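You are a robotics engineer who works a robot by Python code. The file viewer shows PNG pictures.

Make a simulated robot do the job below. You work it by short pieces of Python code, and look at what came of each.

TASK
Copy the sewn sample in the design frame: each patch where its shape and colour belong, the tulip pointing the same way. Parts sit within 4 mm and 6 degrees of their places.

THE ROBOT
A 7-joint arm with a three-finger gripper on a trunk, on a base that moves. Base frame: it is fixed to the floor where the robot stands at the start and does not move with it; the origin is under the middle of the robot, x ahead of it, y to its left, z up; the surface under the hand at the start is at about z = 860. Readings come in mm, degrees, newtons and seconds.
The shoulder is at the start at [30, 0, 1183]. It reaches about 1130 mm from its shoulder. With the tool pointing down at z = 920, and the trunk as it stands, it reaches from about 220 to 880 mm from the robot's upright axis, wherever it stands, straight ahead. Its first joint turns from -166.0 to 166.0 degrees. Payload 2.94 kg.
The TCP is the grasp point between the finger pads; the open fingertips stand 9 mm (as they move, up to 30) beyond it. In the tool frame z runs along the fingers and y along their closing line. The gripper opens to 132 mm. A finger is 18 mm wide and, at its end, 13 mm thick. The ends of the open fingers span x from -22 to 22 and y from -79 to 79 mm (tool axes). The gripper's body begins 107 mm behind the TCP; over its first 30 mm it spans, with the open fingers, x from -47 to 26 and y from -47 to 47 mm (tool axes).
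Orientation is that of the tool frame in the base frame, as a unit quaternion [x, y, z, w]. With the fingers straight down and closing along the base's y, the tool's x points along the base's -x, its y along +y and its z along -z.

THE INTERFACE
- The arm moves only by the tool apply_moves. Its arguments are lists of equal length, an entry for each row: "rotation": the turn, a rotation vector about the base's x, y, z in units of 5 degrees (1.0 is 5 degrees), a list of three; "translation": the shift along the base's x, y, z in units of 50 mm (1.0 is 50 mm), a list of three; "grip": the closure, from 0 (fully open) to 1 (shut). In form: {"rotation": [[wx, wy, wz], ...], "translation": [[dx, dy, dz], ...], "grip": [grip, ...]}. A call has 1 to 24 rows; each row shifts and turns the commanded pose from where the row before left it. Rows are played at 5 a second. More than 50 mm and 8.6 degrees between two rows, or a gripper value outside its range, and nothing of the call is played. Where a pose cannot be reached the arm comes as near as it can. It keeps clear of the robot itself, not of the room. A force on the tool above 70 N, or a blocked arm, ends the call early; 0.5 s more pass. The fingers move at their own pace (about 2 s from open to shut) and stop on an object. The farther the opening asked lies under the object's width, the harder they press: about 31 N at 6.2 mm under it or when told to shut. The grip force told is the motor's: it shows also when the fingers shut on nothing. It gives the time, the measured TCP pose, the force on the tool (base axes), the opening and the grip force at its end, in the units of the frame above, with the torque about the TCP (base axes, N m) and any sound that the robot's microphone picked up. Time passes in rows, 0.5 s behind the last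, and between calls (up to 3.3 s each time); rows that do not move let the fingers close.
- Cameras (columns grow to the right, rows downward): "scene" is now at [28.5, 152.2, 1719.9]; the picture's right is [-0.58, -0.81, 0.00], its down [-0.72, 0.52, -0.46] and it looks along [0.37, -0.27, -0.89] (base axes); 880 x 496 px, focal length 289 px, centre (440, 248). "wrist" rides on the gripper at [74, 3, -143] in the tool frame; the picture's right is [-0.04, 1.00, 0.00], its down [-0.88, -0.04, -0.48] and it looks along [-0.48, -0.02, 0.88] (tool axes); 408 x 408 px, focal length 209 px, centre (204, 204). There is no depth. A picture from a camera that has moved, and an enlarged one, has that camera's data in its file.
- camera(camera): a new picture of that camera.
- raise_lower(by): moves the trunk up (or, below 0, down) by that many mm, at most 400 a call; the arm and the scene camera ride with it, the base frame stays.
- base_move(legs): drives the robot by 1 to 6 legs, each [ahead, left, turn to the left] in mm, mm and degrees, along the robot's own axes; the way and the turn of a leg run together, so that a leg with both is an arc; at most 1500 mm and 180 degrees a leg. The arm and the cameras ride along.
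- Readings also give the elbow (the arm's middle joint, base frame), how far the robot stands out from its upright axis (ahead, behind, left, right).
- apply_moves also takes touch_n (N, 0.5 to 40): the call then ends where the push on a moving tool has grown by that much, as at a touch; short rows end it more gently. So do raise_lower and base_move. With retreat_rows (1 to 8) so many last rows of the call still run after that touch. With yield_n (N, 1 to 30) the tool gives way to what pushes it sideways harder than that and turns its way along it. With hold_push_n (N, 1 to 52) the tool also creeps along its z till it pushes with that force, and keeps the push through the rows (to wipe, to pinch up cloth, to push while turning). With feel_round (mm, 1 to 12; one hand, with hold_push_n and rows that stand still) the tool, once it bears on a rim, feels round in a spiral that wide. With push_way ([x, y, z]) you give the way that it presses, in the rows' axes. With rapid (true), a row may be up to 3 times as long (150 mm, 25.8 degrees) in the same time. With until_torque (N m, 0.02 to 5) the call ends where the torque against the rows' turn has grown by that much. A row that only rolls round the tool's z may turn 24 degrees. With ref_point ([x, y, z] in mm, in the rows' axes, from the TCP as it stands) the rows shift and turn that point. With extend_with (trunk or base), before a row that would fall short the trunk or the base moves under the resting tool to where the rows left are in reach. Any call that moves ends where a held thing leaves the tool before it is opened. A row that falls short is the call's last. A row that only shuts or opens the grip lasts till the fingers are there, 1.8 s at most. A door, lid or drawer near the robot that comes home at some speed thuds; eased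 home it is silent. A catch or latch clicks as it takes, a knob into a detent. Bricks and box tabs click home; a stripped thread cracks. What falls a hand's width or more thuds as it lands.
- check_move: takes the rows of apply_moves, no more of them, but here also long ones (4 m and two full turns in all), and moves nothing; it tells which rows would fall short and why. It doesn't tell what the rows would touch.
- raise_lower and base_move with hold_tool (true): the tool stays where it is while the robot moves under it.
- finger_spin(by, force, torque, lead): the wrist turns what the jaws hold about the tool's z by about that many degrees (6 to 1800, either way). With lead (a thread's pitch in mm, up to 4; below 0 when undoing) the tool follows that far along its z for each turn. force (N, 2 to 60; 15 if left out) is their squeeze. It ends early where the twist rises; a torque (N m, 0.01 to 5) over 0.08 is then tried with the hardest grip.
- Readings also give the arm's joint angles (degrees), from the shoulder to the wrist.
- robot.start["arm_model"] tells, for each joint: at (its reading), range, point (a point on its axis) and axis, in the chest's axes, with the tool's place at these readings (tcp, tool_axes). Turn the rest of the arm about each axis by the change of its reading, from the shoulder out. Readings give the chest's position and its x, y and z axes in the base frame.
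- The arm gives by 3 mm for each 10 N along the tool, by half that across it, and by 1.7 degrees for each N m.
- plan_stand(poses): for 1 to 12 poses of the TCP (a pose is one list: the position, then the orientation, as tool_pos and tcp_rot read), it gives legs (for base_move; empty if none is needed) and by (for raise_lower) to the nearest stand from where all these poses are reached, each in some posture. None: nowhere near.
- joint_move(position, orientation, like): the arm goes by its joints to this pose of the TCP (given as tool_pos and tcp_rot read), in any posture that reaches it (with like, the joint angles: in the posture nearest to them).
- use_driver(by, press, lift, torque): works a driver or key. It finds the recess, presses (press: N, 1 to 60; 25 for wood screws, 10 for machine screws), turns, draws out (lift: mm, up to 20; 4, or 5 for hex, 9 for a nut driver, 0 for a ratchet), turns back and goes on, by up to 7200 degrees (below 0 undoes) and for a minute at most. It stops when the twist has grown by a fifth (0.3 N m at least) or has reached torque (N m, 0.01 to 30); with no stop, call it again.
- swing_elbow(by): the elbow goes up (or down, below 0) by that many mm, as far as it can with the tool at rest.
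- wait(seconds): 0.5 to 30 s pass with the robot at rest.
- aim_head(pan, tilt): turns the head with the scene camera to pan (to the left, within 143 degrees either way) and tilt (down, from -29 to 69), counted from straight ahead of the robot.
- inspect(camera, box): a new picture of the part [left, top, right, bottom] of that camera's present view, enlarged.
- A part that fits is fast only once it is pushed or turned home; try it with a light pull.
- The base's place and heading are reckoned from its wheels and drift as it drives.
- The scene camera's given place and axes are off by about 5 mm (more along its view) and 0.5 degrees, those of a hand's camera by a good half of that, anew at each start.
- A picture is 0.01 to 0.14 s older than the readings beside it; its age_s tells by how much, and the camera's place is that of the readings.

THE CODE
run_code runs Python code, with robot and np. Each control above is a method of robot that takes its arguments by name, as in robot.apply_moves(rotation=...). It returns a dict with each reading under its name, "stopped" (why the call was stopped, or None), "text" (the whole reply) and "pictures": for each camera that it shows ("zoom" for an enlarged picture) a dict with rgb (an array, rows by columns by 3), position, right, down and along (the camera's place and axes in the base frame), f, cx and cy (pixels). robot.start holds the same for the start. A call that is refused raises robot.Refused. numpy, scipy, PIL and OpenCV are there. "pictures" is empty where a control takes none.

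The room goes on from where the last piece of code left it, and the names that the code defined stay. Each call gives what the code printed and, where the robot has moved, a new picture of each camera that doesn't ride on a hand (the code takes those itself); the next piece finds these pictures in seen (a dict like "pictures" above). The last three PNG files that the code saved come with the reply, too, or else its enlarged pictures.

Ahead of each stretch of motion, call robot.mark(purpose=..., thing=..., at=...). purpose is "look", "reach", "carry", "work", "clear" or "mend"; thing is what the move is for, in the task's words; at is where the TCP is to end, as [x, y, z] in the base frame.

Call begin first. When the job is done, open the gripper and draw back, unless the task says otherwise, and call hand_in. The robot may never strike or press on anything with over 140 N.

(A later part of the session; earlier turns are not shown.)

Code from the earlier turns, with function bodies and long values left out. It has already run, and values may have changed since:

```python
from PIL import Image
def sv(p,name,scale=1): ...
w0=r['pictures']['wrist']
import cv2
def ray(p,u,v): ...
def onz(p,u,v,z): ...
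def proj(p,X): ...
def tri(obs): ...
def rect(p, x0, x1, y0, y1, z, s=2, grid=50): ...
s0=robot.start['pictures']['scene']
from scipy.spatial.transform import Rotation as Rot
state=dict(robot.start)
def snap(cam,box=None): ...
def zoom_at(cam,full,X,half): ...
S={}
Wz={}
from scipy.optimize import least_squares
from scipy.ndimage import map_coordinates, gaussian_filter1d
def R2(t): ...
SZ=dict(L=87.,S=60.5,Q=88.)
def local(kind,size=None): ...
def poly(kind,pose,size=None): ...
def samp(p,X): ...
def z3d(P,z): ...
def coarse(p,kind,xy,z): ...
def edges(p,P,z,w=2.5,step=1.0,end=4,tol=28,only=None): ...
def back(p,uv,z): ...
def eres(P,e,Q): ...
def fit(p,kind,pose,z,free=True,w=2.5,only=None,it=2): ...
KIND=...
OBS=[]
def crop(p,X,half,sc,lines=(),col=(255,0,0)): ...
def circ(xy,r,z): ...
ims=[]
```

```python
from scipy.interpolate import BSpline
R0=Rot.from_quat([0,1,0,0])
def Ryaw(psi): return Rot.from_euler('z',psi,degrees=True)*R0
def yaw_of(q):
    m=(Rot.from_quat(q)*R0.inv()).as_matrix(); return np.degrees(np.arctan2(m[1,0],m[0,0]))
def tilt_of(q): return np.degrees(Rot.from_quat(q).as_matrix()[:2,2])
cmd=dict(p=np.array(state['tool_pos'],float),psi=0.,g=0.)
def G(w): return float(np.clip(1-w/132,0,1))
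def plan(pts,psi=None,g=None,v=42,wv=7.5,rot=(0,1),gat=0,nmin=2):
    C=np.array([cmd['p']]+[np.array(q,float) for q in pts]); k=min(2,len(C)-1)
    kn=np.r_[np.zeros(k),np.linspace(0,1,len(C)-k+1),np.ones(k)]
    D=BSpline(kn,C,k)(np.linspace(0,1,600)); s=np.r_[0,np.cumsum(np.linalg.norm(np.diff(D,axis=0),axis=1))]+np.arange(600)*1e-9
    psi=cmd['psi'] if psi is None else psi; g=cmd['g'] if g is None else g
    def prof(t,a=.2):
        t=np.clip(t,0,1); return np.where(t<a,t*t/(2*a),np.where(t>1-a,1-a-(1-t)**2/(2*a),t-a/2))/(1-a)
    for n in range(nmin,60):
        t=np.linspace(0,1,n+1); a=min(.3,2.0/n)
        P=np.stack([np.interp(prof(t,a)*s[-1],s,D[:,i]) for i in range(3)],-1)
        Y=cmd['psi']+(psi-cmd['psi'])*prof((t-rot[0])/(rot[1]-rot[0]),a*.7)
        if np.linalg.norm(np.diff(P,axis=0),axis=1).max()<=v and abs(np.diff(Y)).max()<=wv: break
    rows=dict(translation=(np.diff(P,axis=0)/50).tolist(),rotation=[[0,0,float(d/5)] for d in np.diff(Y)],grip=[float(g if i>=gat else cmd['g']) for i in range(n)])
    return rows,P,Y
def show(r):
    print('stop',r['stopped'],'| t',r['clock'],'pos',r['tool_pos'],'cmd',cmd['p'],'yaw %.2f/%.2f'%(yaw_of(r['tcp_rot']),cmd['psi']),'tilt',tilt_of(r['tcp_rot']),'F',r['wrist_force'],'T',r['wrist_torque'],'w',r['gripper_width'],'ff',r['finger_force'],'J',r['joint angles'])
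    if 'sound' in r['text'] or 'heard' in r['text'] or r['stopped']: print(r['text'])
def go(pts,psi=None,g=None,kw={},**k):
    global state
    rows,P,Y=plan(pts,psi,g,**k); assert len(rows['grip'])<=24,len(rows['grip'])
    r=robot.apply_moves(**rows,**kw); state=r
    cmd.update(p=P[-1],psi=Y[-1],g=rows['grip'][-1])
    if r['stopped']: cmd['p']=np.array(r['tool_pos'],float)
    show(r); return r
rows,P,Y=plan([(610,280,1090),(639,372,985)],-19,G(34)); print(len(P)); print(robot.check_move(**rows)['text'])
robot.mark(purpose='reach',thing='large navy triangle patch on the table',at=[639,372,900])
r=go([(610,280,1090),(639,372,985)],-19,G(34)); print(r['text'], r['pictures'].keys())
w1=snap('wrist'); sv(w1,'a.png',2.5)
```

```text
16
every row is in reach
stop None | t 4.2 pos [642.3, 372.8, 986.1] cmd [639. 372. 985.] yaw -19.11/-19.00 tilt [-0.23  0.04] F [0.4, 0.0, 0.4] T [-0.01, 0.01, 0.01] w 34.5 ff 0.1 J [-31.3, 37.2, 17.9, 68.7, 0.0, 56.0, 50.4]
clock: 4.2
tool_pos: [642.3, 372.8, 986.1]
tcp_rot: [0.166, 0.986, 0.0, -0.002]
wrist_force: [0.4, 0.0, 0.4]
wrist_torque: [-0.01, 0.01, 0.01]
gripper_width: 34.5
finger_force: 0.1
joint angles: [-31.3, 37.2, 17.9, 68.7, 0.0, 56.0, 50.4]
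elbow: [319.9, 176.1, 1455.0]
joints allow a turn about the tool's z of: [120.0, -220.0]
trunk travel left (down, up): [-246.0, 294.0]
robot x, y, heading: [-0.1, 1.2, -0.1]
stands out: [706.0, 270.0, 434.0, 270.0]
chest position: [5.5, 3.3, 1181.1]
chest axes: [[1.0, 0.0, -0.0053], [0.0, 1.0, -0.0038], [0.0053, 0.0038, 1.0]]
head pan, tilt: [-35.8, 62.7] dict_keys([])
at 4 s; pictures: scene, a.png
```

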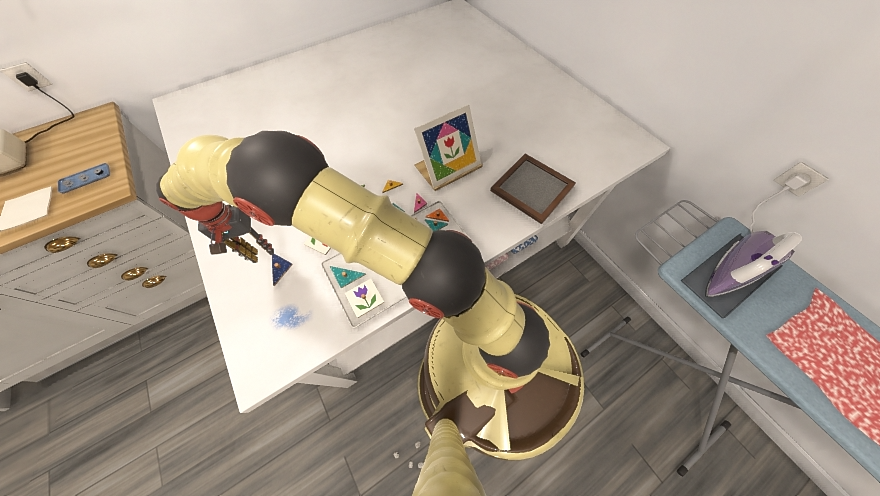

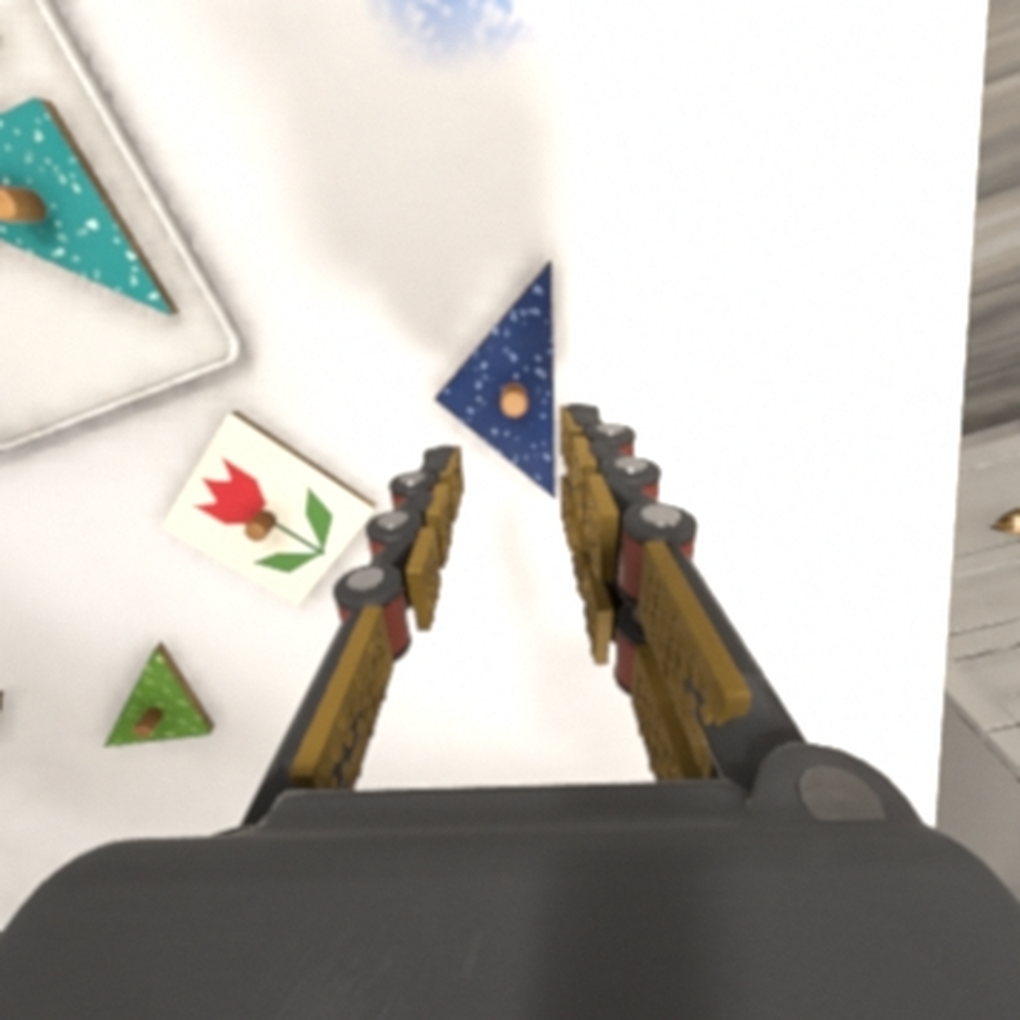

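```python
s1=snap('scene'); w1b=snap('wrist'); print(w1['position'],w1b['position'],s1['position'],s1['along'],s0['along'])
S['frame1']=snap('scene',[460,146,606,228]); S['sample']=snap('scene',[380,103,532,193]); S['hand1']=snap('scene',[180,205,326,287])
Image.fromarray(np.vstack([np.hstack([S['frame1']['rgb'],S['sample']['rgb']])])).save('a.png')
sv(S['hand1'],'b.png',1.8)
Image.fromarray(rect(S['frame1'],230,560,-700,-360,876,3)).save('c.png')
```

```text
[ 574.   400.7 1129.6] [ 574.   400.7 1129.6] [  32.   158.4 1719.3] [ 0.37 -0.27 -0.89] [ 0.37 -0.27 -0.89]
at 4 s; pictures: a.png, b.png, c.png
```

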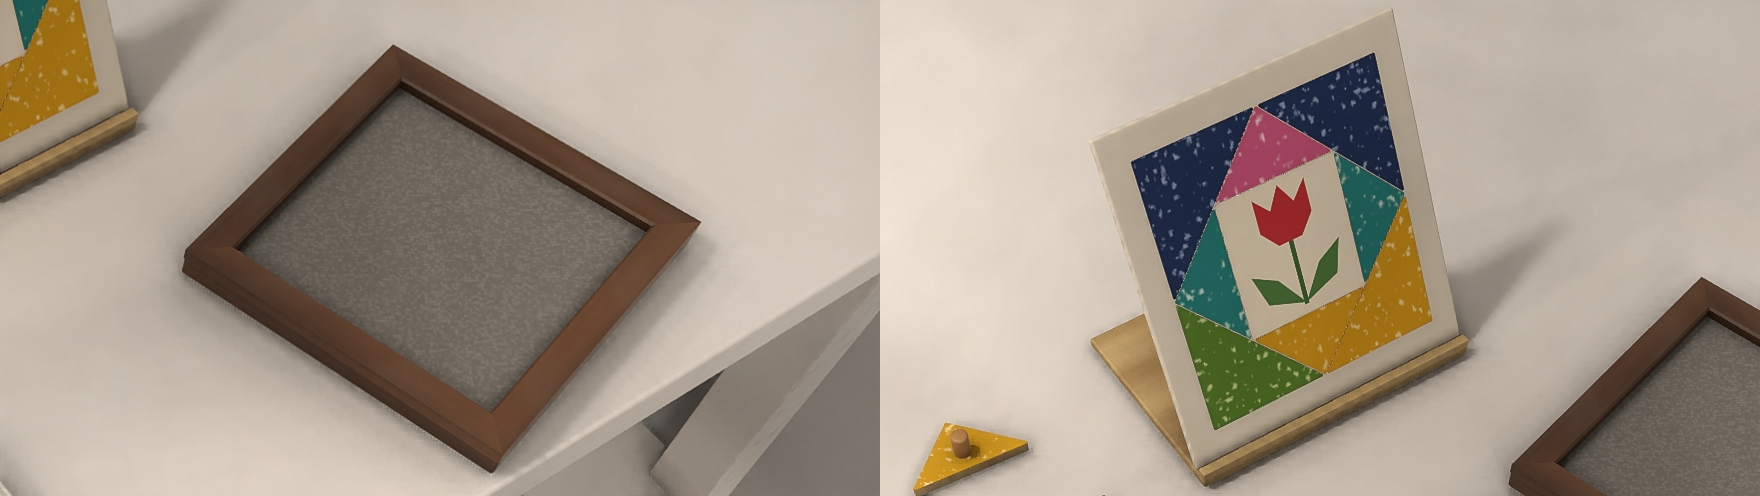

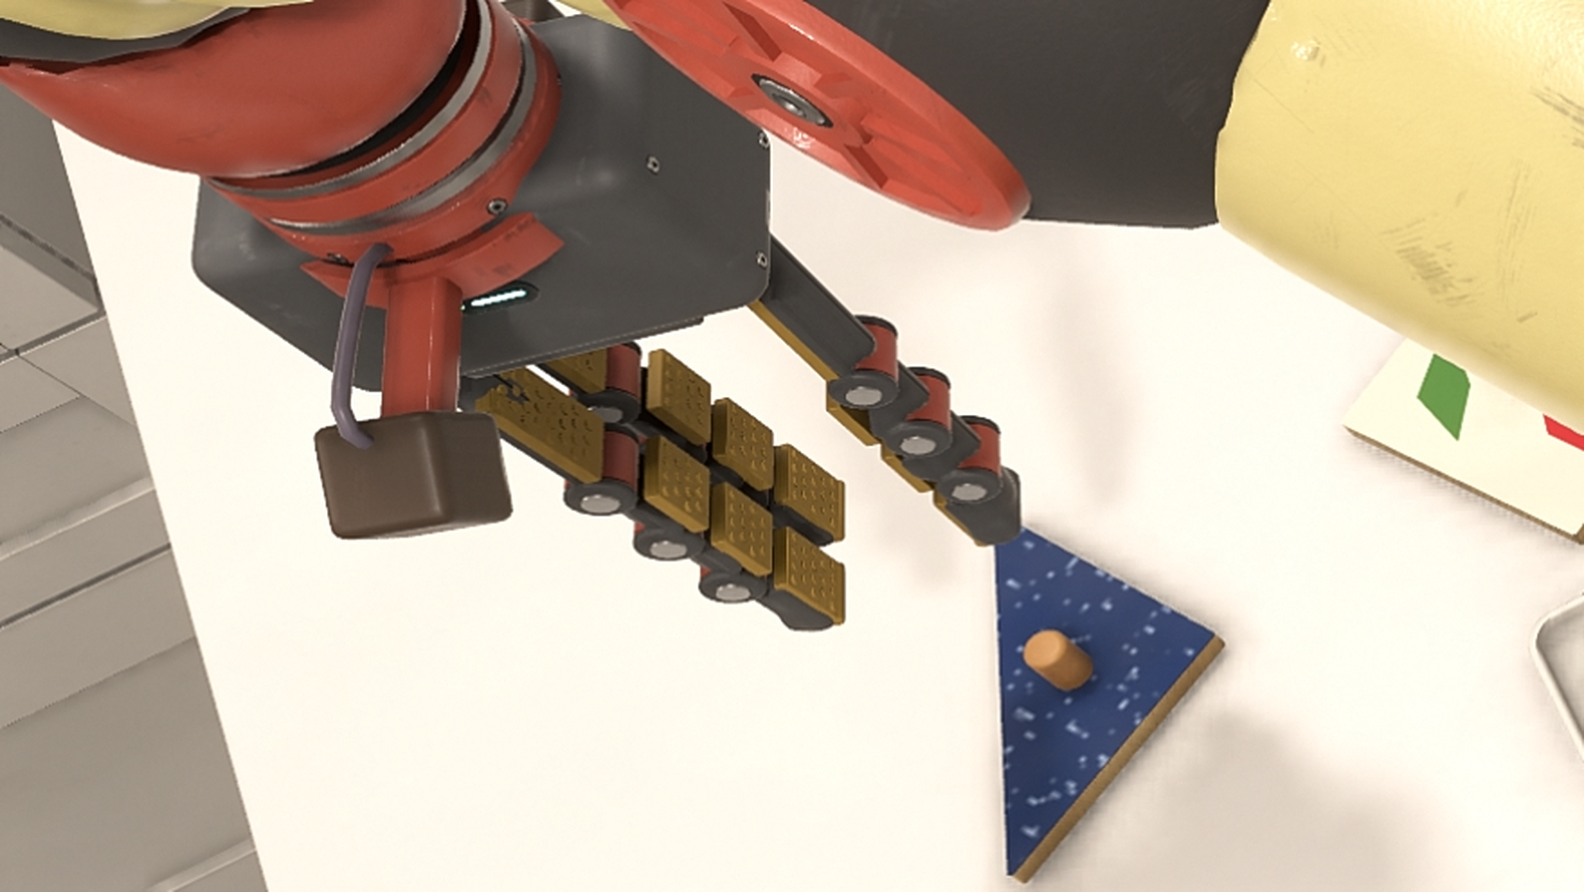

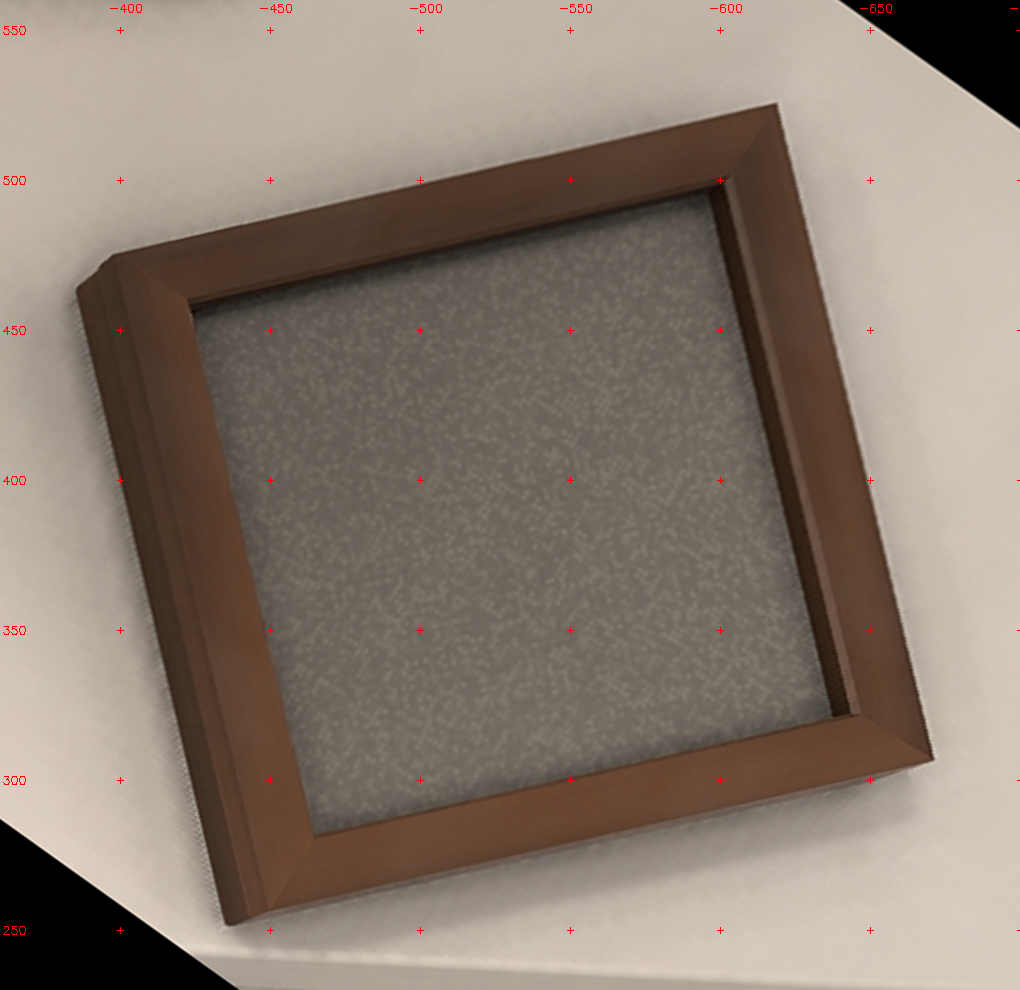

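```python
CAL=dict(scene=np.zeros(6),wrist=np.zeros(6)); VN={}
def corr(p,c=None,vn=None):
    c=CAL[p['cam']] if c is None else c
    q=dict(p); 
    if 'M' not in p:
        U,_,Vt=np.linalg.svd(np.stack([p['right'],p['down'],p['along']],1)); p['M']=U@Vt
    M=p['M']; pos=p['position']+M@c[:3]; M=M@Rot.from_rotvec(np.radians(c[3:])).as_matrix()
    if vn is not None:
        Rn=Rot.from_rotvec(np.radians(vn[3:])).as_matrix(); piv=p['tool_pos'] if p['cam']=='wrist' else pos
        pos=piv+Rn@(pos-piv)+vn[:3]; M=Rn@M
    q.update(position=pos,right=M[:,0],down=M[:,1],along=M[:,2]); q.pop('M',None); return q
w0.update(cam='wrist',tool_pos=np.array(robot.start['tool_pos'])); s0['cam']='scene'
def squeeze(E):
    o=[]
    for e,uv in E:
        m=uv.mean(0); _,s,Vt=np.linalg.svd(uv-m); sd=s[0]/np.sqrt(len(uv)); o.append((e,np.array([m-sd*Vt[0],m+sd*Vt[0]]),min(1,np.sqrt(len(uv)/35))))
    return o
OB=[];POSE={}
def addob(n,p,E,view): OB.append(dict(n=n,p=p,E=squeeze(E),view=(p['cam'],view)))
for n,p,E,x in OBS: addob(n,p,E,0); POSE[n]=x[:3].copy()
LEV={n:'table' for n in KIND}
for n in ('navyB','yelL','pinkL','tealL','tealB','greenS','orange','purple'): LEV[n]='tray'
ZL=dict(table=866.,tray=868.)
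def BA(sv_t=.3,sv_r=.03,verbose=True):
    names=sorted({o['n'] for o in OB}); views=sorted({o['view'] for o in OB}); ks=sorted({KIND[n] for n in names}); ls=sorted({LEV[n] for n in names})
    x0=np.concatenate([CAL['scene'],CAL['wrist'],[SZ[k] for k in ks],[ZL[l] for l in ls]]+[POSE[n] for n in names]+[VN.get(v,np.zeros(6)) for v in views])
    i1=12+len(ks);i2=i1+len(ls);i3=i2+3*len(names)
    def idx(o):
        c=0 if o['p']['cam']=='scene' else 6; j=i2+3*names.index(o['n']); v=i3+6*views.index(o['view'])
        return np.r_[c:c+6,12+ks.index(KIND[o['n']]),i1+ls.index(LEV[o['n']]),j:j+3,v:v+6]
    def ro(o,y):
        q=corr(o['p'],y[:6],y[11:]); P=poly(KIND[o['n']],y[8:11],y[6]); sg=.25 if o['p']['cam']=='scene' else .12
        return np.concatenate([eres(P,e,back(q,uv,y[7]))*w/sg for e,uv,w in o['E']])
    I=[idx(o) for o in OB]; pw=np.full(len(x0),1e-3); pm=x0.copy()
    pw[:12]=1/np.array([5,5,8,.5,.5,.5,3,3,4,.3,.3,.3]); pm[:12]=0; pw[i3:]=np.tile([1/sv_t]*3+[1/sv_r]*3,len(views)); pm[i3:]=0
    x=x0.copy()
    for it in range(8):
        A=np.diag(pw**2); b=-(pw**2)*(x-pm); allr=[]
        for o,ii in zip(OB,I):
            y=x[ii]; r0=ro(o,y); J=np.stack([(ro(o,y+1e-3*np.eye(17)[k])-r0)/1e-3 for k in range(17)],1)
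            w=1/(1+(r0/2)**2) if it>1 else np.ones(len(r0))
            A[np.ix_(ii,ii)]+=J.T@(J*w[:,None]); b[ii]-=J.T@(w*r0); o['r']=r0; allr.append(r0)
        dx=np.linalg.solve(A,b); x+=dx
        if it>2 and abs(dx).max()<.01: break
    sd=np.sqrt(np.diag(np.linalg.inv(A)))
    CAL['scene']=x[:6];CAL['wrist']=x[6:12]
    for i,k in enumerate(ks): SZ[k]=x[12+i]
    for i,l in enumerate(ls): ZL[l]=x[i1+i]
    for i,n in enumerate(names): POSE[n]=x[i2+3*i:i2+3*i+3]
    for i,v in enumerate(views): VN[v]=x[i3+6*i:i3+6*i+6]
    print('rms',np.sqrt(np.mean(np.concatenate(allr)**2)).round(2),'bad',[(o['n'],o['view'],abs(o['r']).max().round(1)) for o in OB if abs(o['r']).max()>3.5])
    print('scene',x[:6],'wrist',x[6:12],'+-',sd[6:12]); print(ks,x[12:i1],ls,x[i1:i2],'+-',sd[i1:i2])
    if verbose:
        for i,n in enumerate(names): print(n,POSE[n],sd[i2+3*i:i2+3*i+3])
    for v in views:
        if verbose or v[1]>=VIEW-1: print(v,VN[v])
def zoom_poly(cam,full,P3,margin=8):
    uv=proj(corr(full),P3); H,W=full['rgb'].shape[:2]
    lo=np.maximum(uv.min(0)-margin,0);hi=np.minimum(uv.max(0)+margin,[W,H]); c=(lo+hi)/2
    half=max((hi-lo)[1]/2,(hi-lo)[0]/2*H/W,H/12);hw=half*W/H
    u=np.clip(c[0],hw,W-hw);v=np.clip(c[1],half,H-half)
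    return snap(cam,[u-hw,v-half,u+hw,v+half])
def drawE(p,E,lines=()):
    im=p['rgb'].copy()
    for Ls in lines: cv2.polylines(im,[np.round((proj(corr(p),Ls)-.5)*16).astype(np.int32)],True,(0,255,255),1,cv2.LINE_AA,4)
    for e,uv in E:
        for u,v in uv:
            if 0<=v<im.shape[0] and 0<=u<im.shape[1]: im[int(v),int(u)]=(255,0,0)
    if im.shape[1]>im.shape[0]: im=cv2.resize(im[:,192:688],(408,408))
    return im
def observe(full,names,w=3,add=True,only={}):
    ims=[]
    for n in names:
        z=ZL[LEV[n]]; p=zoom_poly(full['cam'],full,z3d(poly(KIND[n],POSE[n]),z)); q=corr(p)
        try:
            x0=coarse(q,KIND[n],POSE[n][:2],z) if w is None else POSE[n]
            x,E,rms=fit(q,KIND[n],x0,z,w=w or 2.5,only=only.get(n))
        except Exception as ex: print(n,'failed',ex); ims.append(drawE(p,[])); continue
        print(full['cam'],n,x,'d',x[:3]-POSE[n],[(e,len(u)) for e,u in E],round(rms,2)); LAST[n]=x
        if add: addob(n,p,E,VIEW)
        ims.append(drawE(p,E))
    return ims
def sheet(ims,name='a.png',cols=4):
    cols=min(cols,len(ims)); ims=ims+[np.zeros_like(ims[0])]*(-len(ims)%cols)
    Image.fromarray(np.vstack([np.hstack(ims[i:i+cols]) for i in range(0,len(ims),cols)])).save(name)
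LAST={};VIEW=0
BA(verbose=False)
VIEW=1
ims=observe(w1,['navyA','tealL','green'],None)+observe(s1,['navyA','tealL','yelS','pinkS','orange'])
sheet(ims); BA()
```

```text
rms 0.63 bad []
scene [-2.33  0.02  4.29  0.22 -0.9  -0.04] wrist [-0.55 -0.35 -1.43  0.03 -0.19  0.  ] +- [2.71 2.67 3.84 0.08 0.13 0.22]
['L', 'S'] [87.44 61.2 ] ['table', 'tray'] [870.16 873.96] +- [7.24 7.16]
('scene', 0) [ 0.01  0.01 -0.01  0.   -0.    0.  ]
('wrist', 0) [-0.01 -0.01  0.01 -0.    0.   -0.  ]
wrist navyA [ 642.29  373.81 -108.41   87.05] d [1.75 4.68 0.02] [(0, 62), (1, 101), (2, 64)] 0.05
wrist tealL [490.13 222.58 -91.16  85.04] d [   2.4    13.58 -223.53] [(0, 31), (1, 31)] 0.11
wrist green [763.28  50.4   32.92  87.88] d [1.97 4.55 0.06] [(0, 39), (1, 106), (2, 72)] 0.06
scene navyA [ 640.48  369.13 -108.43   87.96] d [-0.06 -0.    0.  ] [(0, 57), (1, 100), (2, 66)] 0.06
scene tealL [487.7  208.96 132.36  87.55] d [-0.03 -0.05 -0.01] [(0, 71), (1, 103), (2, 67)] 0.06
scene yelS [716.84 -94.34  -6.73  61.39] d [-0.03 -0.12 -0.05] [(0, 46), (1, 64), (2, 51)] 0.07
scene pinkS [ 589.45 -135.23 -129.53   61.57] d [-0.25  0.05 -0.01] [(0, 44), (1, 64), (2, 46)] 0.07
scene orange [ 503.53 -157.36  -47.62   61.44] d [-0.08  0.01  0.01] [(0, 45), (1, 70), (2, 48)] 0.08
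rms 54.73 bad [('tealL', ('wrist', 1), np.float64(550.0))]
scene [-3.92 -0.39  0.43  0.13 -0.82 -0.02] wrist [-1.69  0.45  0.43  0.11 -0.13  0.1 ] +- [2.34 2.46 3.37 0.06 0.06 0.09]
['L', 'S'] [88.17 61.7 ] ['table', 'tray'] [865.72 869.7 ] +- [3.31 3.3 ]
green [765.18  46.29  32.79] [2.13 2.   0.12]
greenS [ 362.24 -123.01  132.38] [2.62 2.44 0.17]
navyA [ 643.88  372.37 -108.49] [2.37 2.32 0.13]
navyB [478.92 -18.91 132.29] [2.46 2.3  0.13]
orange [ 505.35 -158.32  -47.67] [2.43 2.26 0.16]
pinkL [519.96  57.02 -47.69] [2.42 2.27 0.13]
pinkS [ 592.11 -136.12 -129.58] [2.32 2.15 0.16]
tealA [620.73 -44.23 -31.26] [2.28 2.13 0.18]
tealB [ 478.18 -128.41  132.31] [2.46 2.29 0.16]
tealL [489.77 211.15 132.32] [2.49 2.38 0.13]
yelL [514.28 -58.08 -47.64] [2.42 2.25 0.14]
yelS [720.23 -94.86  -6.76] [2.17 2.01 0.18]
('scene', 0) [-0.05 -0.    0.01  0.   -0.   -0.  ]
('scene', 1) [ 0.06  0.02 -0.01  0.    0.    0.  ]
('wrist', 0) [ 0.02  0.03  0.12 -0.02 -0.02  0.01]
('wrist', 1) [-0.03 -0.04 -0.12  0.02  0.01 -0.01]
at 4 s; pictures: a.png
```

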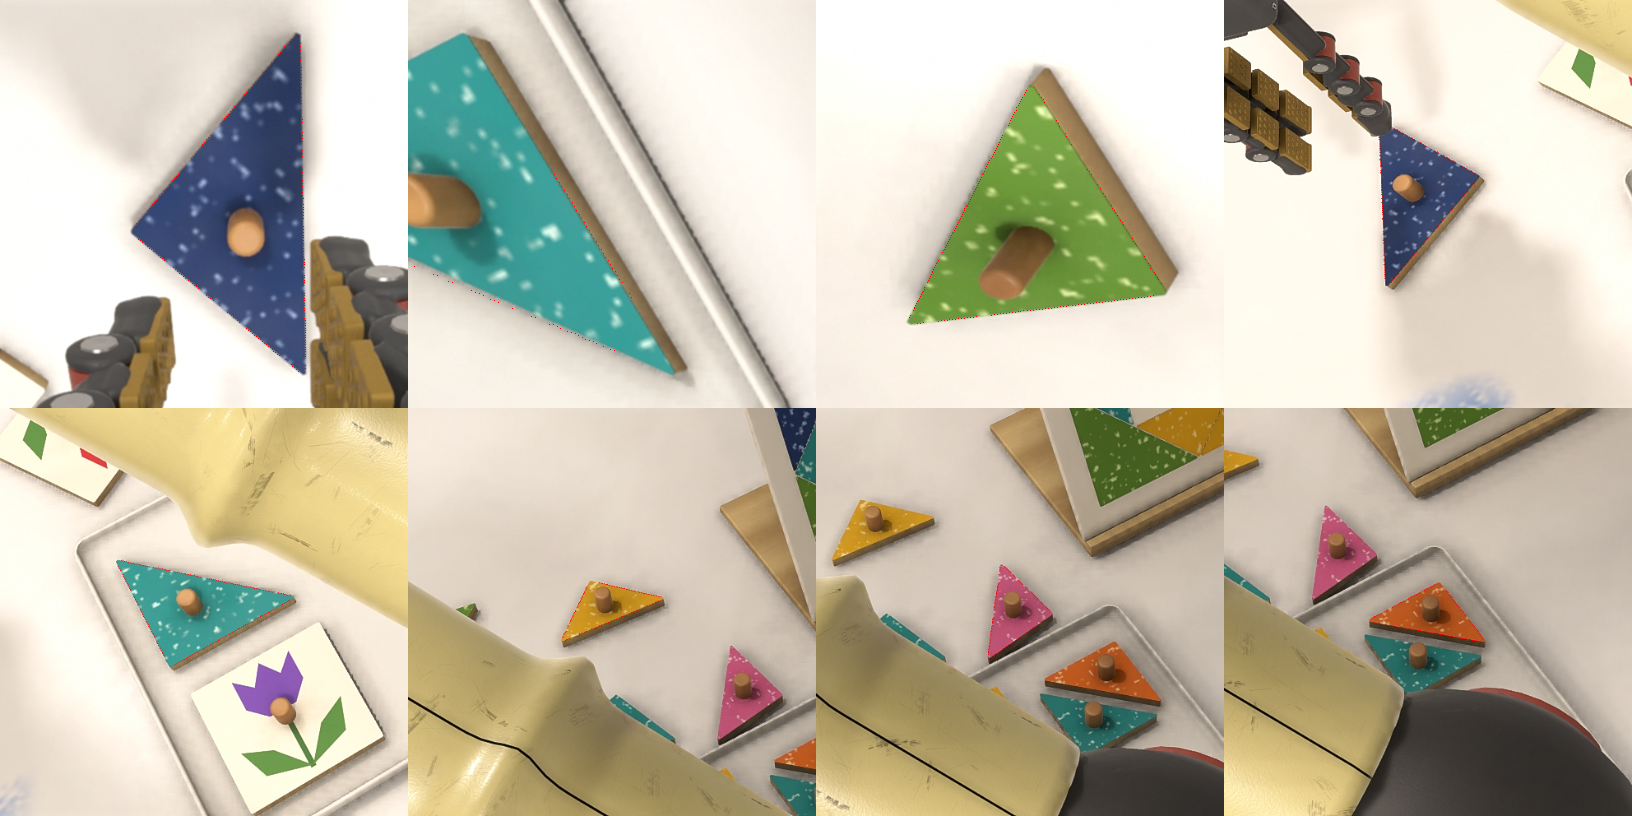

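```python
OB=[o for o in OB if not(o['n']=='tealL' and o['view']==('wrist',1))]
ims=observe(w1,['tealL']); BA(verbose=False)
Wz['fing1']=snap('wrist',[160,140,250,230])
sv(Wz['fing1'],'a.png',3)
Image.fromarray(S['hand1']['rgb'][220:370,400:590]).resize((190*7,150*7),Image.BICUBIC).save('b.png')
```

```text
wrist tealL [489.17 210.45 132.37  88.24] d [-0.6  -0.7   0.04] [(0, 12), (1, 57), (2, 66)] 0.03
rms 0.62 bad []
scene [-3.36 -1.11  1.36  0.11 -0.9  -0.03] wrist [-1.21  0.81  0.79  0.09 -0.11  0.09] +- [2.32 2.44 3.36 0.06 0.06 0.09]
['L', 'S'] [88.09 61.63] ['table', 'tray'] [865.85 870.17] +- [3.31 3.29]
('scene', 0) [-0.05 -0.01  0.    0.   -0.   -0.  ]
('scene', 1) [ 0.06  0.02 -0.    0.    0.    0.  ]
('wrist', 0) [ 0.02  0.05  0.2  -0.02 -0.02  0.02]
('wrist', 1) [-0.03 -0.05 -0.2   0.02  0.01 -0.02]
at 4 s; pictures: a.png, b.png
```

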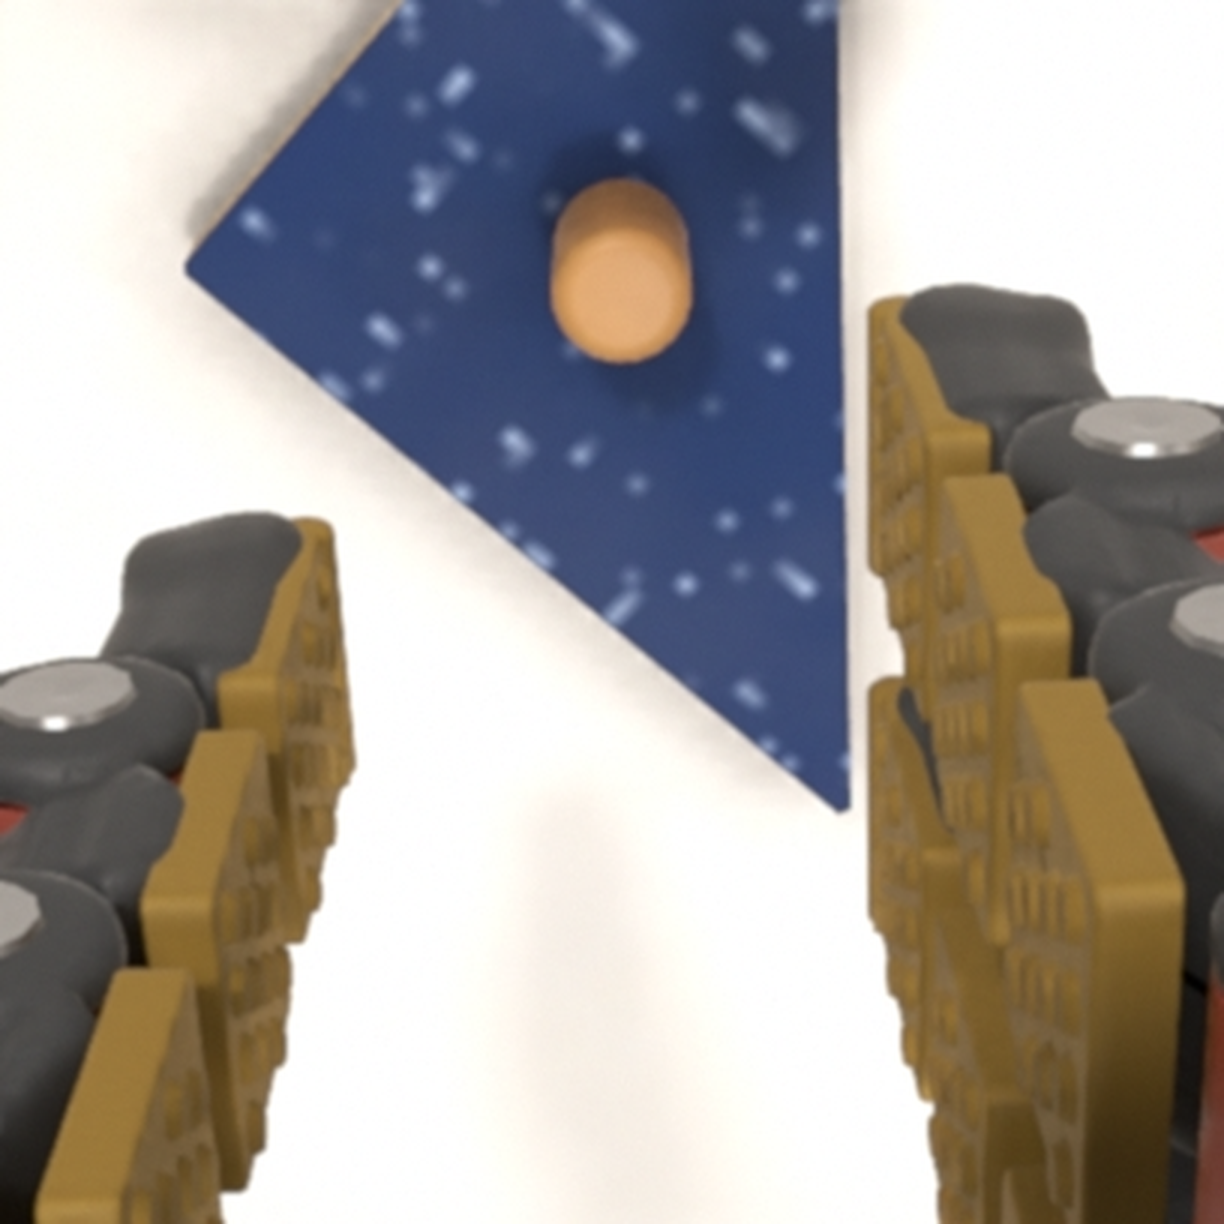

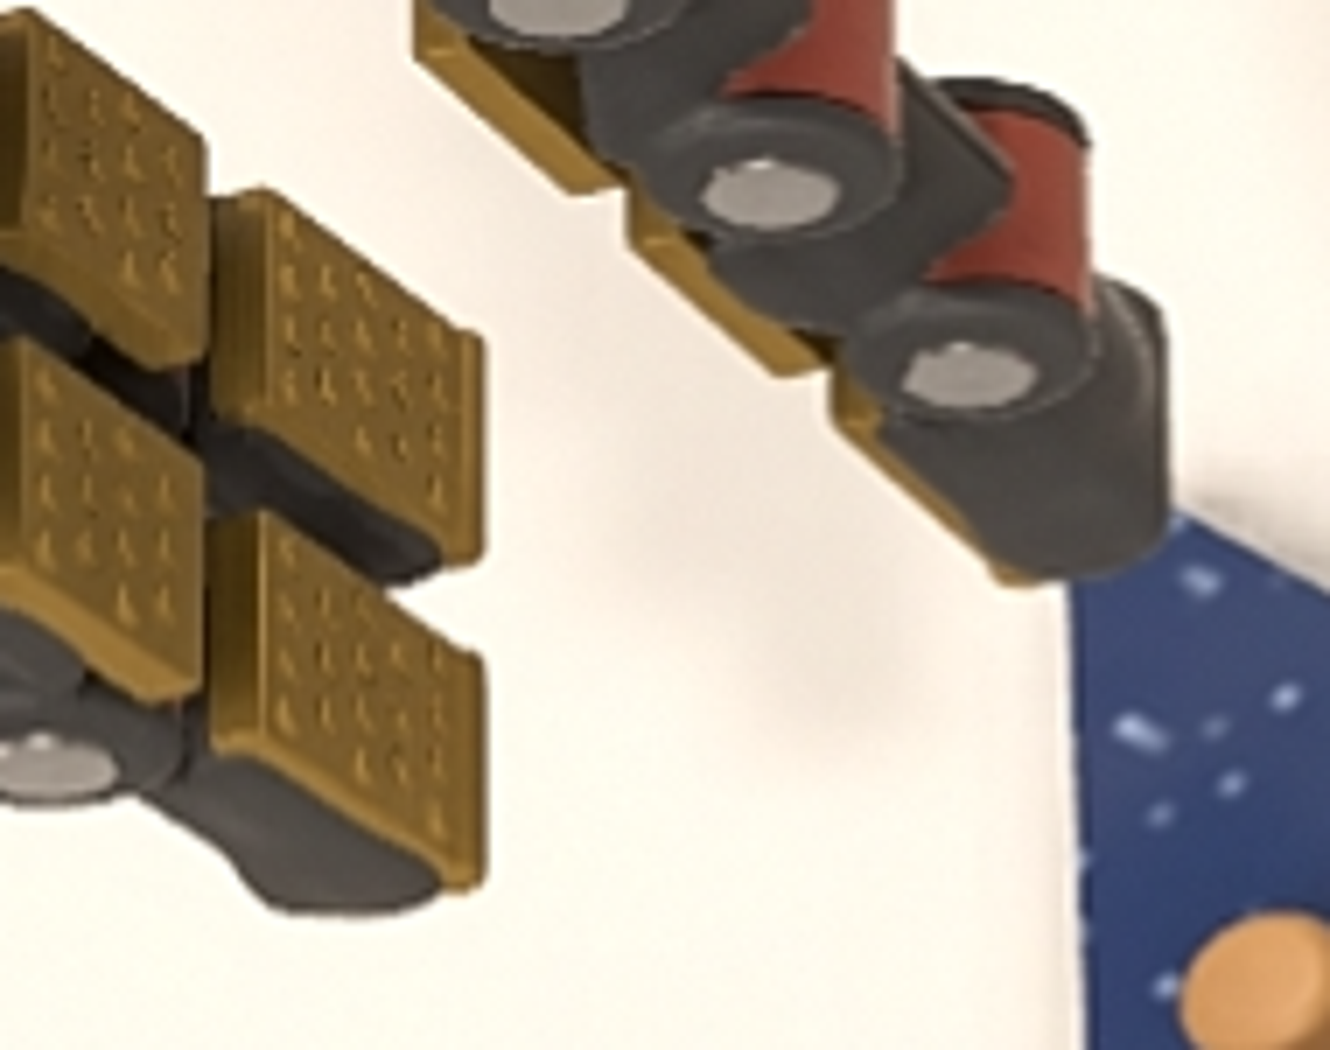

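```python
# camera-to-tool rotation from the start readings (finer than the rounded quaternion)
am=robot.start['arm_model']; CA=np.array(robot.start['chest axes']).T; Rt0=CA@np.array(am['tool_axes']).T
print(np.round(Rt0*1000), np.round(Rot.from_quat(robot.start['tcp_rot']).as_matrix()*1000))
corr(w0);corr(w1)
Ra=Rot.from_quat(robot.start['tcp_rot']).as_matrix(); Rb=Rot.from_quat(state['tcp_rot']).as_matrix()
print(Ra.T@(w0['position']-robot.start['tool_pos']),Rb.T@(w1['position']-state['tool_pos']))
print(np.degrees(Rot.from_matrix((Ra.T@w0['M'])@(Rb.T@w1['M']).T).as_rotvec()))
qa=corr(Wz['fing1']);qb=corr(S['hand1'])
for n,a,b in [('R near +x',(869,300),(483,893)),('R near -x',(869,572),(486,655)),('R far +x',(869,680),(483,566)),('R far -x',(869,917),(486,335)),('L +x',(332,520),(1003,588)),('R near top',(926,434),(255,748)),('L top',(275,680),(832,425))]:
    X,res=tri([(qa,a[0]/3,a[1]/3),(qb,400+b[0]/7,220+b[1]/7)]); print(n,Rb.T@(X-state['tool_pos']),res)
def tool_plane(q,u,v,zt):
    o,d=ray(q,u,v); o=Rb.T@(o-state['tool_pos']); d=Rb.T@d; return o+d*(zt-o[2])/d[2]
for zt in (27,29,30):
    print(zt,[tool_plane(qa,a/3,b/3,zt)[:2] for a,b in [(869,300),(869,572),(869,680),(869,917),(332,520),(356,768)]])
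```

```text
[[-1000.    -0.     2.]
 [   -0.  1000.    -0.]
 [   -2.    -0. -1000.]] [[-1000.     2.     0.]
 [    2.  1000.     0.]
 [    0.     0. -1000.]]
[  72.51    2.65 -142.8 ] [  74.24    3.9  -143.21]
[-0.12  0.19 -0.05]
R near +x [19.14 17.01 30.81] [array([ 1. , -1.5]), array([ 0.3, -0.6])]
R near -x [ 0.63 16.83 30.57] [array([ 0.1, -0.2]), array([ 0. , -0.1])]
R far +x [-6.81 16.92 30.43] [array([ 0.5, -1.4]), array([ 0.1, -0.6])]
R far -x [-25.38  16.82  30.49] [array([-0. ,  0.1]), array([0., 0.])]
L +x [  5.78 -18.06  30.37] [array([-0.1,  0.4]), array([-0. ,  0.1])]
R near top [19.33 18.17  6.04] [array([ 1.5, -2.5]), array([ 0.4, -1. ])]
L top [  5.64 -19.29   6.05] [array([-0. ,  0.2]), array([-0. ,  0.1])]
27 [array([20.04, 16.51]), array([ 2.09, 16.52]), array([-5.53, 16.53]), array([-23.37,  16.54]), array([  7.16, -17.63]), array([-10.48, -17.6 ])]
29 [array([19.42, 16.68]), array([ 1.26, 16.69]), array([-6.46, 16.69]), array([-24.51,  16.7 ]), array([  6.38, -17.86]), array([-11.46, -17.84])]
30 [array([19.1 , 16.76]), array([ 0.84, 16.77]), array([-6.92, 16.77]), array([-25.08,  16.78]), array([  6.  , -17.98]), array([-11.95, -17.96])]
at 4 s; pictures: none, as the robot has not moved
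```

```python
import inspect as _i
Mct=Rot.from_matrix([Rb.T@w1['M'],Rt0.T@w0['M']]).mean().as_matrix(); pct=np.array([74,3,-143.])
def tool_of(p):
    corr(p); Rt=p['M']@Mct.T; return p['position']-Rt@pct,Rt
def yawR(Rt): m=Rt@R0.inv().as_matrix(); return np.degrees(np.arctan2(m[1,0],m[0,0]))
tipw=np.array(state['tool_pos'])+Rb@[-2.95,-0.6,29.8]
q=corr(w1); Mq=np.stack([q['right'],q['down'],q['along']],1)
TIPC=Mq.T@(tipw-q['position'])   # fingertip centre in true camera axes
def tip_of(p):
    q=corr(p); return q['position']+np.stack([q['right'],q['down'],q['along']],1)@TIPC
tp,Rt=tool_of(w1); shift=w1['M'].T@(tp+Rt@[0,0,29.7]-tipw); WPRI=CAL['wrist'][:3]+shift; print(WPRI)
def BA(sv_t=.3,sv_r=.03,verbose=False):
    names=sorted({o['n'] for o in OB}); views=sorted({o['view'] for o in OB}); ks=sorted({KIND[n] for n in names}); ls=sorted({LEV[n] for n in names})
    x0=np.concatenate([CAL['scene'],CAL['wrist'],[SZ[k] for k in ks],[ZL[l] for l in ls]]+[POSE[n] for n in names]+[VN.get(v,np.zeros(6)) for v in views])
    i1=12+len(ks);i2=i1+len(ls);i3=i2+3*len(names)
    def idx(o):
        c=0 if o['p']['cam']=='scene' else 6; j=i2+3*names.index(o['n']); v=i3+6*views.index(o['view'])
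        return np.r_[c:c+6,12+ks.index(KIND[o['n']]),i1+ls.index(LEV[o['n']]),j:j+3,v:v+6]
    def ro(o,y):
        q=corr(o['p'],y[:6],y[11:]); P=poly(KIND[o['n']],y[8:11],y[6]); sg=.25 if o['p']['cam']=='scene' else .12
        return np.concatenate([eres(P,e,back(q,uv,y[7]))*w/sg for e,uv,w in o['E']])
    I=[idx(o) for o in OB]; pw=np.full(len(x0),1e-3); pm=x0.copy()
    pw[:12]=1/np.array([5,5,8,.5,.5,.5,.6,.6,.8,.3,.3,.3]); pm[:12]=0; pm[6:9]=WPRI; pw[i3:]=np.tile([1/sv_t]*3+[1/sv_r]*3,len(views)); pm[i3:]=0
    x=x0.copy()
    for it in range(8):
        A=np.diag(pw**2); b=-(pw**2)*(x-pm); allr=[]
        for o,ii in zip(OB,I):
            y=x[ii]; r0=ro(o,y)
            if it<2: o['J']=np.stack([(ro(o,y+1e-3*np.eye(17)[k])-r0)/1e-3 for k in range(17)],1)
            J=o['J']; w=1/(1+(r0/2)**2) if it>0 else np.ones(len(r0))
            A[np.ix_(ii,ii)]+=J.T@(J*w[:,None]); b[ii]-=J.T@(w*r0); o['r']=r0; allr.append(r0)
        dx=np.linalg.solve(A,b); x+=dx
        if it>2 and abs(dx).max()<.01: break
    sd=np.sqrt(np.diag(np.linalg.inv(A)))
    CAL['scene']=x[:6];CAL['wrist']=x[6:12]
    for i,k in enumerate(ks): SZ[k]=x[12+i]
    for i,l in enumerate(ls): ZL[l]=x[i1+i]
    for i,n in enumerate(names): POSE[n]=x[i2+3*i:i2+3*i+3]
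    for i,v in enumerate(views): VN[v]=x[i3+6*i:i3+6*i+6]
    print('rms',np.sqrt(np.mean(np.concatenate(allr)**2)).round(2),'bad',[(o['n'],o['view'],float(abs(o['r']).max().round(1))) for o in OB if abs(o['r']).max()>3.5])
    print('scene',x[:6],'wrist',x[6:12],'+-',sd[6:12]); print(ks,x[12:i1],ls,x[i1:i2],'+-',sd[i1:i2])
    if verbose:
        for i,n in enumerate(names): print(n,POSE[n],sd[i2+3*i:i2+3*i+3])
    for v in views:
        if verbose or v[1]>=VIEW-1: print(v,VN[v])
BA(); print(POSE['navyA'],tip_of(w1))
d=np.r_[POSE['navyA'][:2],ZL['table']+3.5]-tip_of(w1); print(d)
r=go([cmd['p']+d],v=25)
VIEW=2; w2=snap('wrist'); print('tool',tool_of(w2)[0],'tip',tip_of(w2))
ims=observe(w2,['navyA','green']); BA(); print(POSE['navyA'],tip_of(w2))
sheet(ims+[w2['rgb']])
```

```text
[ 0.04 -1.35 -0.98]
rms 0.63 bad []
scene [-3.18  1.35 -1.41  0.11 -0.89 -0.  ] wrist [-0.04 -1.26 -0.9   0.08 -0.12  0.12] +- [0.59 0.59 0.79 0.06 0.04 0.06]
['L', 'S'] [88.22 61.72] ['table', 'tray'] [865.86 870.18] +- [0.89 0.83]
('scene', 0) [-0.05 -0.01  0.    0.   -0.   -0.  ]
('scene', 1) [ 0.05  0.02 -0.    0.    0.    0.  ]
('wrist', 0) [ 0.03  0.06  0.24 -0.02 -0.02  0.02]
('wrist', 1) [-0.04 -0.07 -0.24  0.02  0.01 -0.02]
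[ 642.65  374.69 -108.51] [642.76 373.34 956.8 ]
[ -0.12   1.34 -87.44]
stop None | t 6.4 pos [638.4, 372.9, 899.6] cmd [638.88 373.34 897.56] yaw -19.11/-19.00 tilt [-0.11  0.02] F [-0.8, -0.9, 0.1] T [0.03, 0.0, 0.02] w 34.5 ff 0.0 J [-31.5, 42.0, 21.0, 68.1, 0.0, 48.7, 50.6]
tool [639.06 372.75 899.42] tip [639.09 372.57 869.7 ]
wrist navyA [ 641.96  373.02 -108.49   86.93] d [-0.69 -1.67  0.02] [(0, 33), (1, 6), (2, 53)] 0.08
wrist green [763.84  46.3   32.87  87.98] d [-0.08 -2.08  0.1 ] [(0, 53), (1, 108)] 0.04
rms 0.72 bad [('navyA', ('wrist', 2), 4.7)]
scene [-3.3   1.01 -0.8   0.1  -0.88 -0.02] wrist [-0.04 -1.22 -0.86  0.1  -0.11  0.12] +- [0.59 0.59 0.79 0.05 0.04 0.05]
['L', 'S'] [88.1  61.64] ['table', 'tray'] [866.32 870.66] +- [0.84 0.8 ]
('scene', 1) [ 0.05  0.02 -0.    0.    0.    0.  ]
('wrist', 1) [-0.34 -0.53 -0.08  0.    0.01 -0.02]
('wrist', 2) [ 0.29  0.42 -0.21  0.02  0.   -0.01]
[ 642.21  374.23 -108.49] [639.1  372.58 869.66]
at 6 s; pictures: scene, a.png
```

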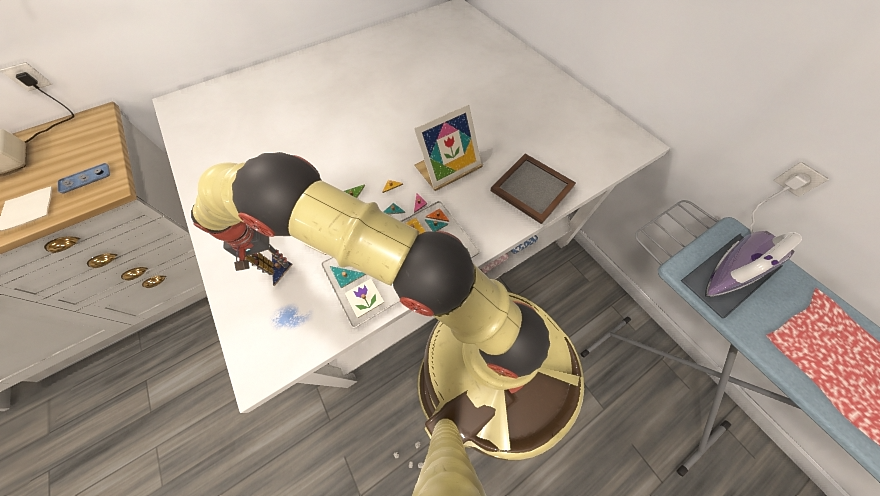

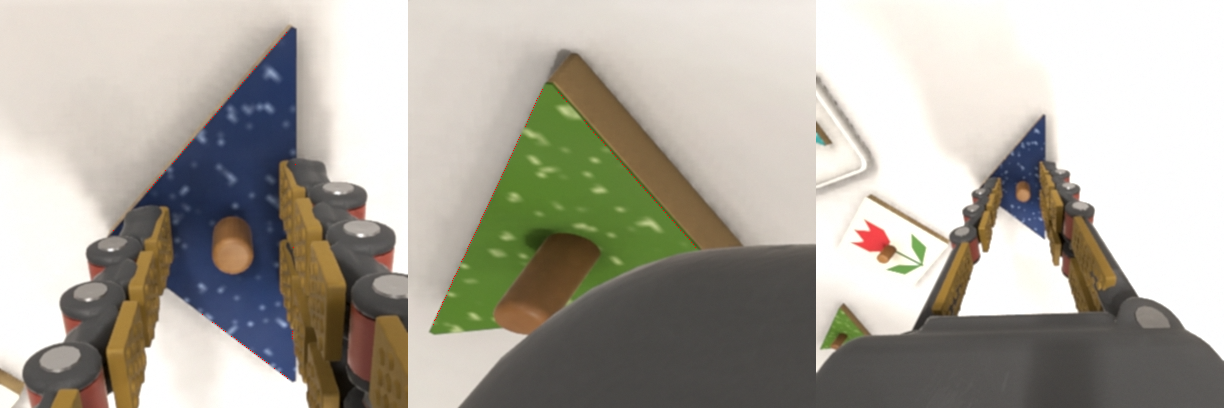

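```python
COL=dict(navy=(35,50,100),green=(85,135,45),yel=(235,175,35),pink=(225,95,145),teal=(45,145,135),orange=(225,105,35),tulip=(250,245,220),purple=(250,245,220))
def colof(n): return np.array([v for k,v in COL.items() if n.startswith(k)][0],float)
def edges(p,P,z,w=2.5,step=.8,end=3,tol=26,only=None,ref=None):
    out=[]; ts=np.arange(-w,w+.01,.05)
    for e in range(len(P)):
        if only is not None and e not in only: continue
        a,b=P[e],P[(e+1)%len(P)];Ln=np.linalg.norm(b-a);t=(b-a)/Ln;n=np.array([t[1],-t[0]])
        ss=np.arange(end,Ln-end,step)
        c,ok=samp(p,z3d(a+ss[:,None,None]*t+ts[None,:,None]*n,z)); ok=ok.all(1); ci=c[:,:8].mean(1)
        if ref is not None:
            ch=ci-ci.mean(1,keepdims=True); rh=ref-ref.mean()
            ok&=(ch@rh/(np.linalg.norm(ch,axis=1)+1e-6)/np.linalg.norm(rh)>.93)&(np.linalg.norm(ch,axis=1)/ci.mean(1)>.5*np.linalg.norm(rh)/ref.mean())&(ci.mean(1)>.55*ref.mean())
        if ok.sum()<6: continue
        m=(a+b)/2; dn=proj(p,z3d(m+n,z))-proj(p,z3d(m,z)); dt=proj(p,z3d(m+t,z))-proj(p,z3d(m,z)); dt/=np.linalg.norm(dt)
        pxmm=abs(dn[0]*dt[1]-dn[1]*dt[0]); k=max(3,int(2.2/pxmm/.05)); pts=[]
        for i in np.where(ok)[0]:
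            d=np.linalg.norm(c[i]-ci[i],axis=-1); j=np.argmax(d>tol)
            if j==0 or j+3>=len(ts): continue
            top=d[j:j+k].max(); j2=np.argmax(d>top/2); pts.append((ss[i],ts[j2]-.025))
        if len(pts)<8: continue
        pts=np.array(pts); best=None; rs=np.random.RandomState(0); th=max(.12,.33/pxmm)
        for _ in range(200):
            i,j=rs.choice(len(pts),2,replace=False)
            if abs(pts[i,0]-pts[j,0])<4: continue
            sl=(pts[j,1]-pts[i,1])/(pts[j,0]-pts[i,0])
            if abs(sl)>.15: continue
            inl=abs(pts[:,1]-pts[i,1]-sl*(pts[:,0]-pts[i,0]))<th
            if best is None or inl.sum()>best.sum(): best=inl
        if best is None or best.sum()<8: continue
        q=pts[best]; out.append((e,proj(p,z3d(a+q[:,:1]*t+q[:,1:]*n,z))))
    return out
def fit(p,n,pose,z,free=True,w=2.5,only=None,it=2):
    kind=KIND[n]; x=np.array([*pose[:3],SZ[kind]])
    for i in range(it):
        E=edges(p,poly(kind,x,x[3]),z,w=w if i==0 else 1.6,only=only,ref=colof(n))
        Q=[(e,back(p,uv,z)) for e,uv in E]; x0=x.copy(); assert len(Q)>=1
        f=lambda x:np.concatenate([eres(poly(kind,x,x[3]),e,q) for e,q in Q]+[[(x[3]-SZ[kind])*(0.3 if free else 100)],(x[:3]-x0[:3])*.01])
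        r=least_squares(f,x); x=r.x
    return x,E,np.sqrt(np.mean(r.fun**2))
def observe(full,names,w=3.5,add=True,only={}):
    ims=[]
    for n in names:
        z=ZL[LEV[n]]; p=zoom_poly(full['cam'],full,z3d(poly(KIND[n],POSE[n]),z)); q=corr(p)
        try: x,E,rms=fit(q,n,POSE[n],z,w=w,only=only.get(n))
        except Exception as ex: print(n,'failed',ex); ims.append(drawE(p,[])); continue
        print(full['cam'],n,x,'d',x[:3]-POSE[n],[(e,len(u)) for e,u in E],round(rms,2)); LAST[n]=x
        if add: addob(n,p,E,VIEW)
        ims.append(drawE(p,E))
    return ims
OB=[o for o in OB if o['view']!=('wrist',2)]
ims=observe(w2,['navyA','green']); BA(.8,.05); print(LAST['navyA'],tip_of(w2))
print([snap('wrist')['position'] for i in range(3)])
sheet(ims)
```

```text
wrist navyA [ 641.95  373.7  -108.49   87.99] d [-0.26 -0.53 -0.01] [(0, 56), (1, 51), (2, 75)] 0.06
wrist green [763.5   47.31  32.88  88.11] d [ 0.09 -1.03  0.08] [(0, 71), (1, 141), (2, 17)] 0.04
rms 0.6 bad []
scene [-2.84  1.18 -0.82  0.11 -0.89 -0.04] wrist [-0.02 -1.32 -0.96  0.11 -0.12  0.09] +- [0.59 0.59 0.79 0.06 0.07 0.09]
['L', 'S'] [88.09 61.67] ['table', 'tray'] [866.23 870.59] +- [1.04 1.01]
('scene', 1) [0.16 0.07 0.04 0.   0.01 0.  ]
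('wrist', 1) [-0.39 -0.62 -0.13  0.02  0.01 -0.01]
('wrist', 2) [ 0.26  0.4  -0.3   0.03  0.   -0.01]
[ 641.95  373.7  -108.49   87.99] [638.95 372.62 869.69]
[array([ 570.4,  400.1, 1042.5]), array([ 570.4,  400.1, 1042.5]), array([ 570.4,  400.1, 1042.5])]
at 6 s; pictures: a.png
```

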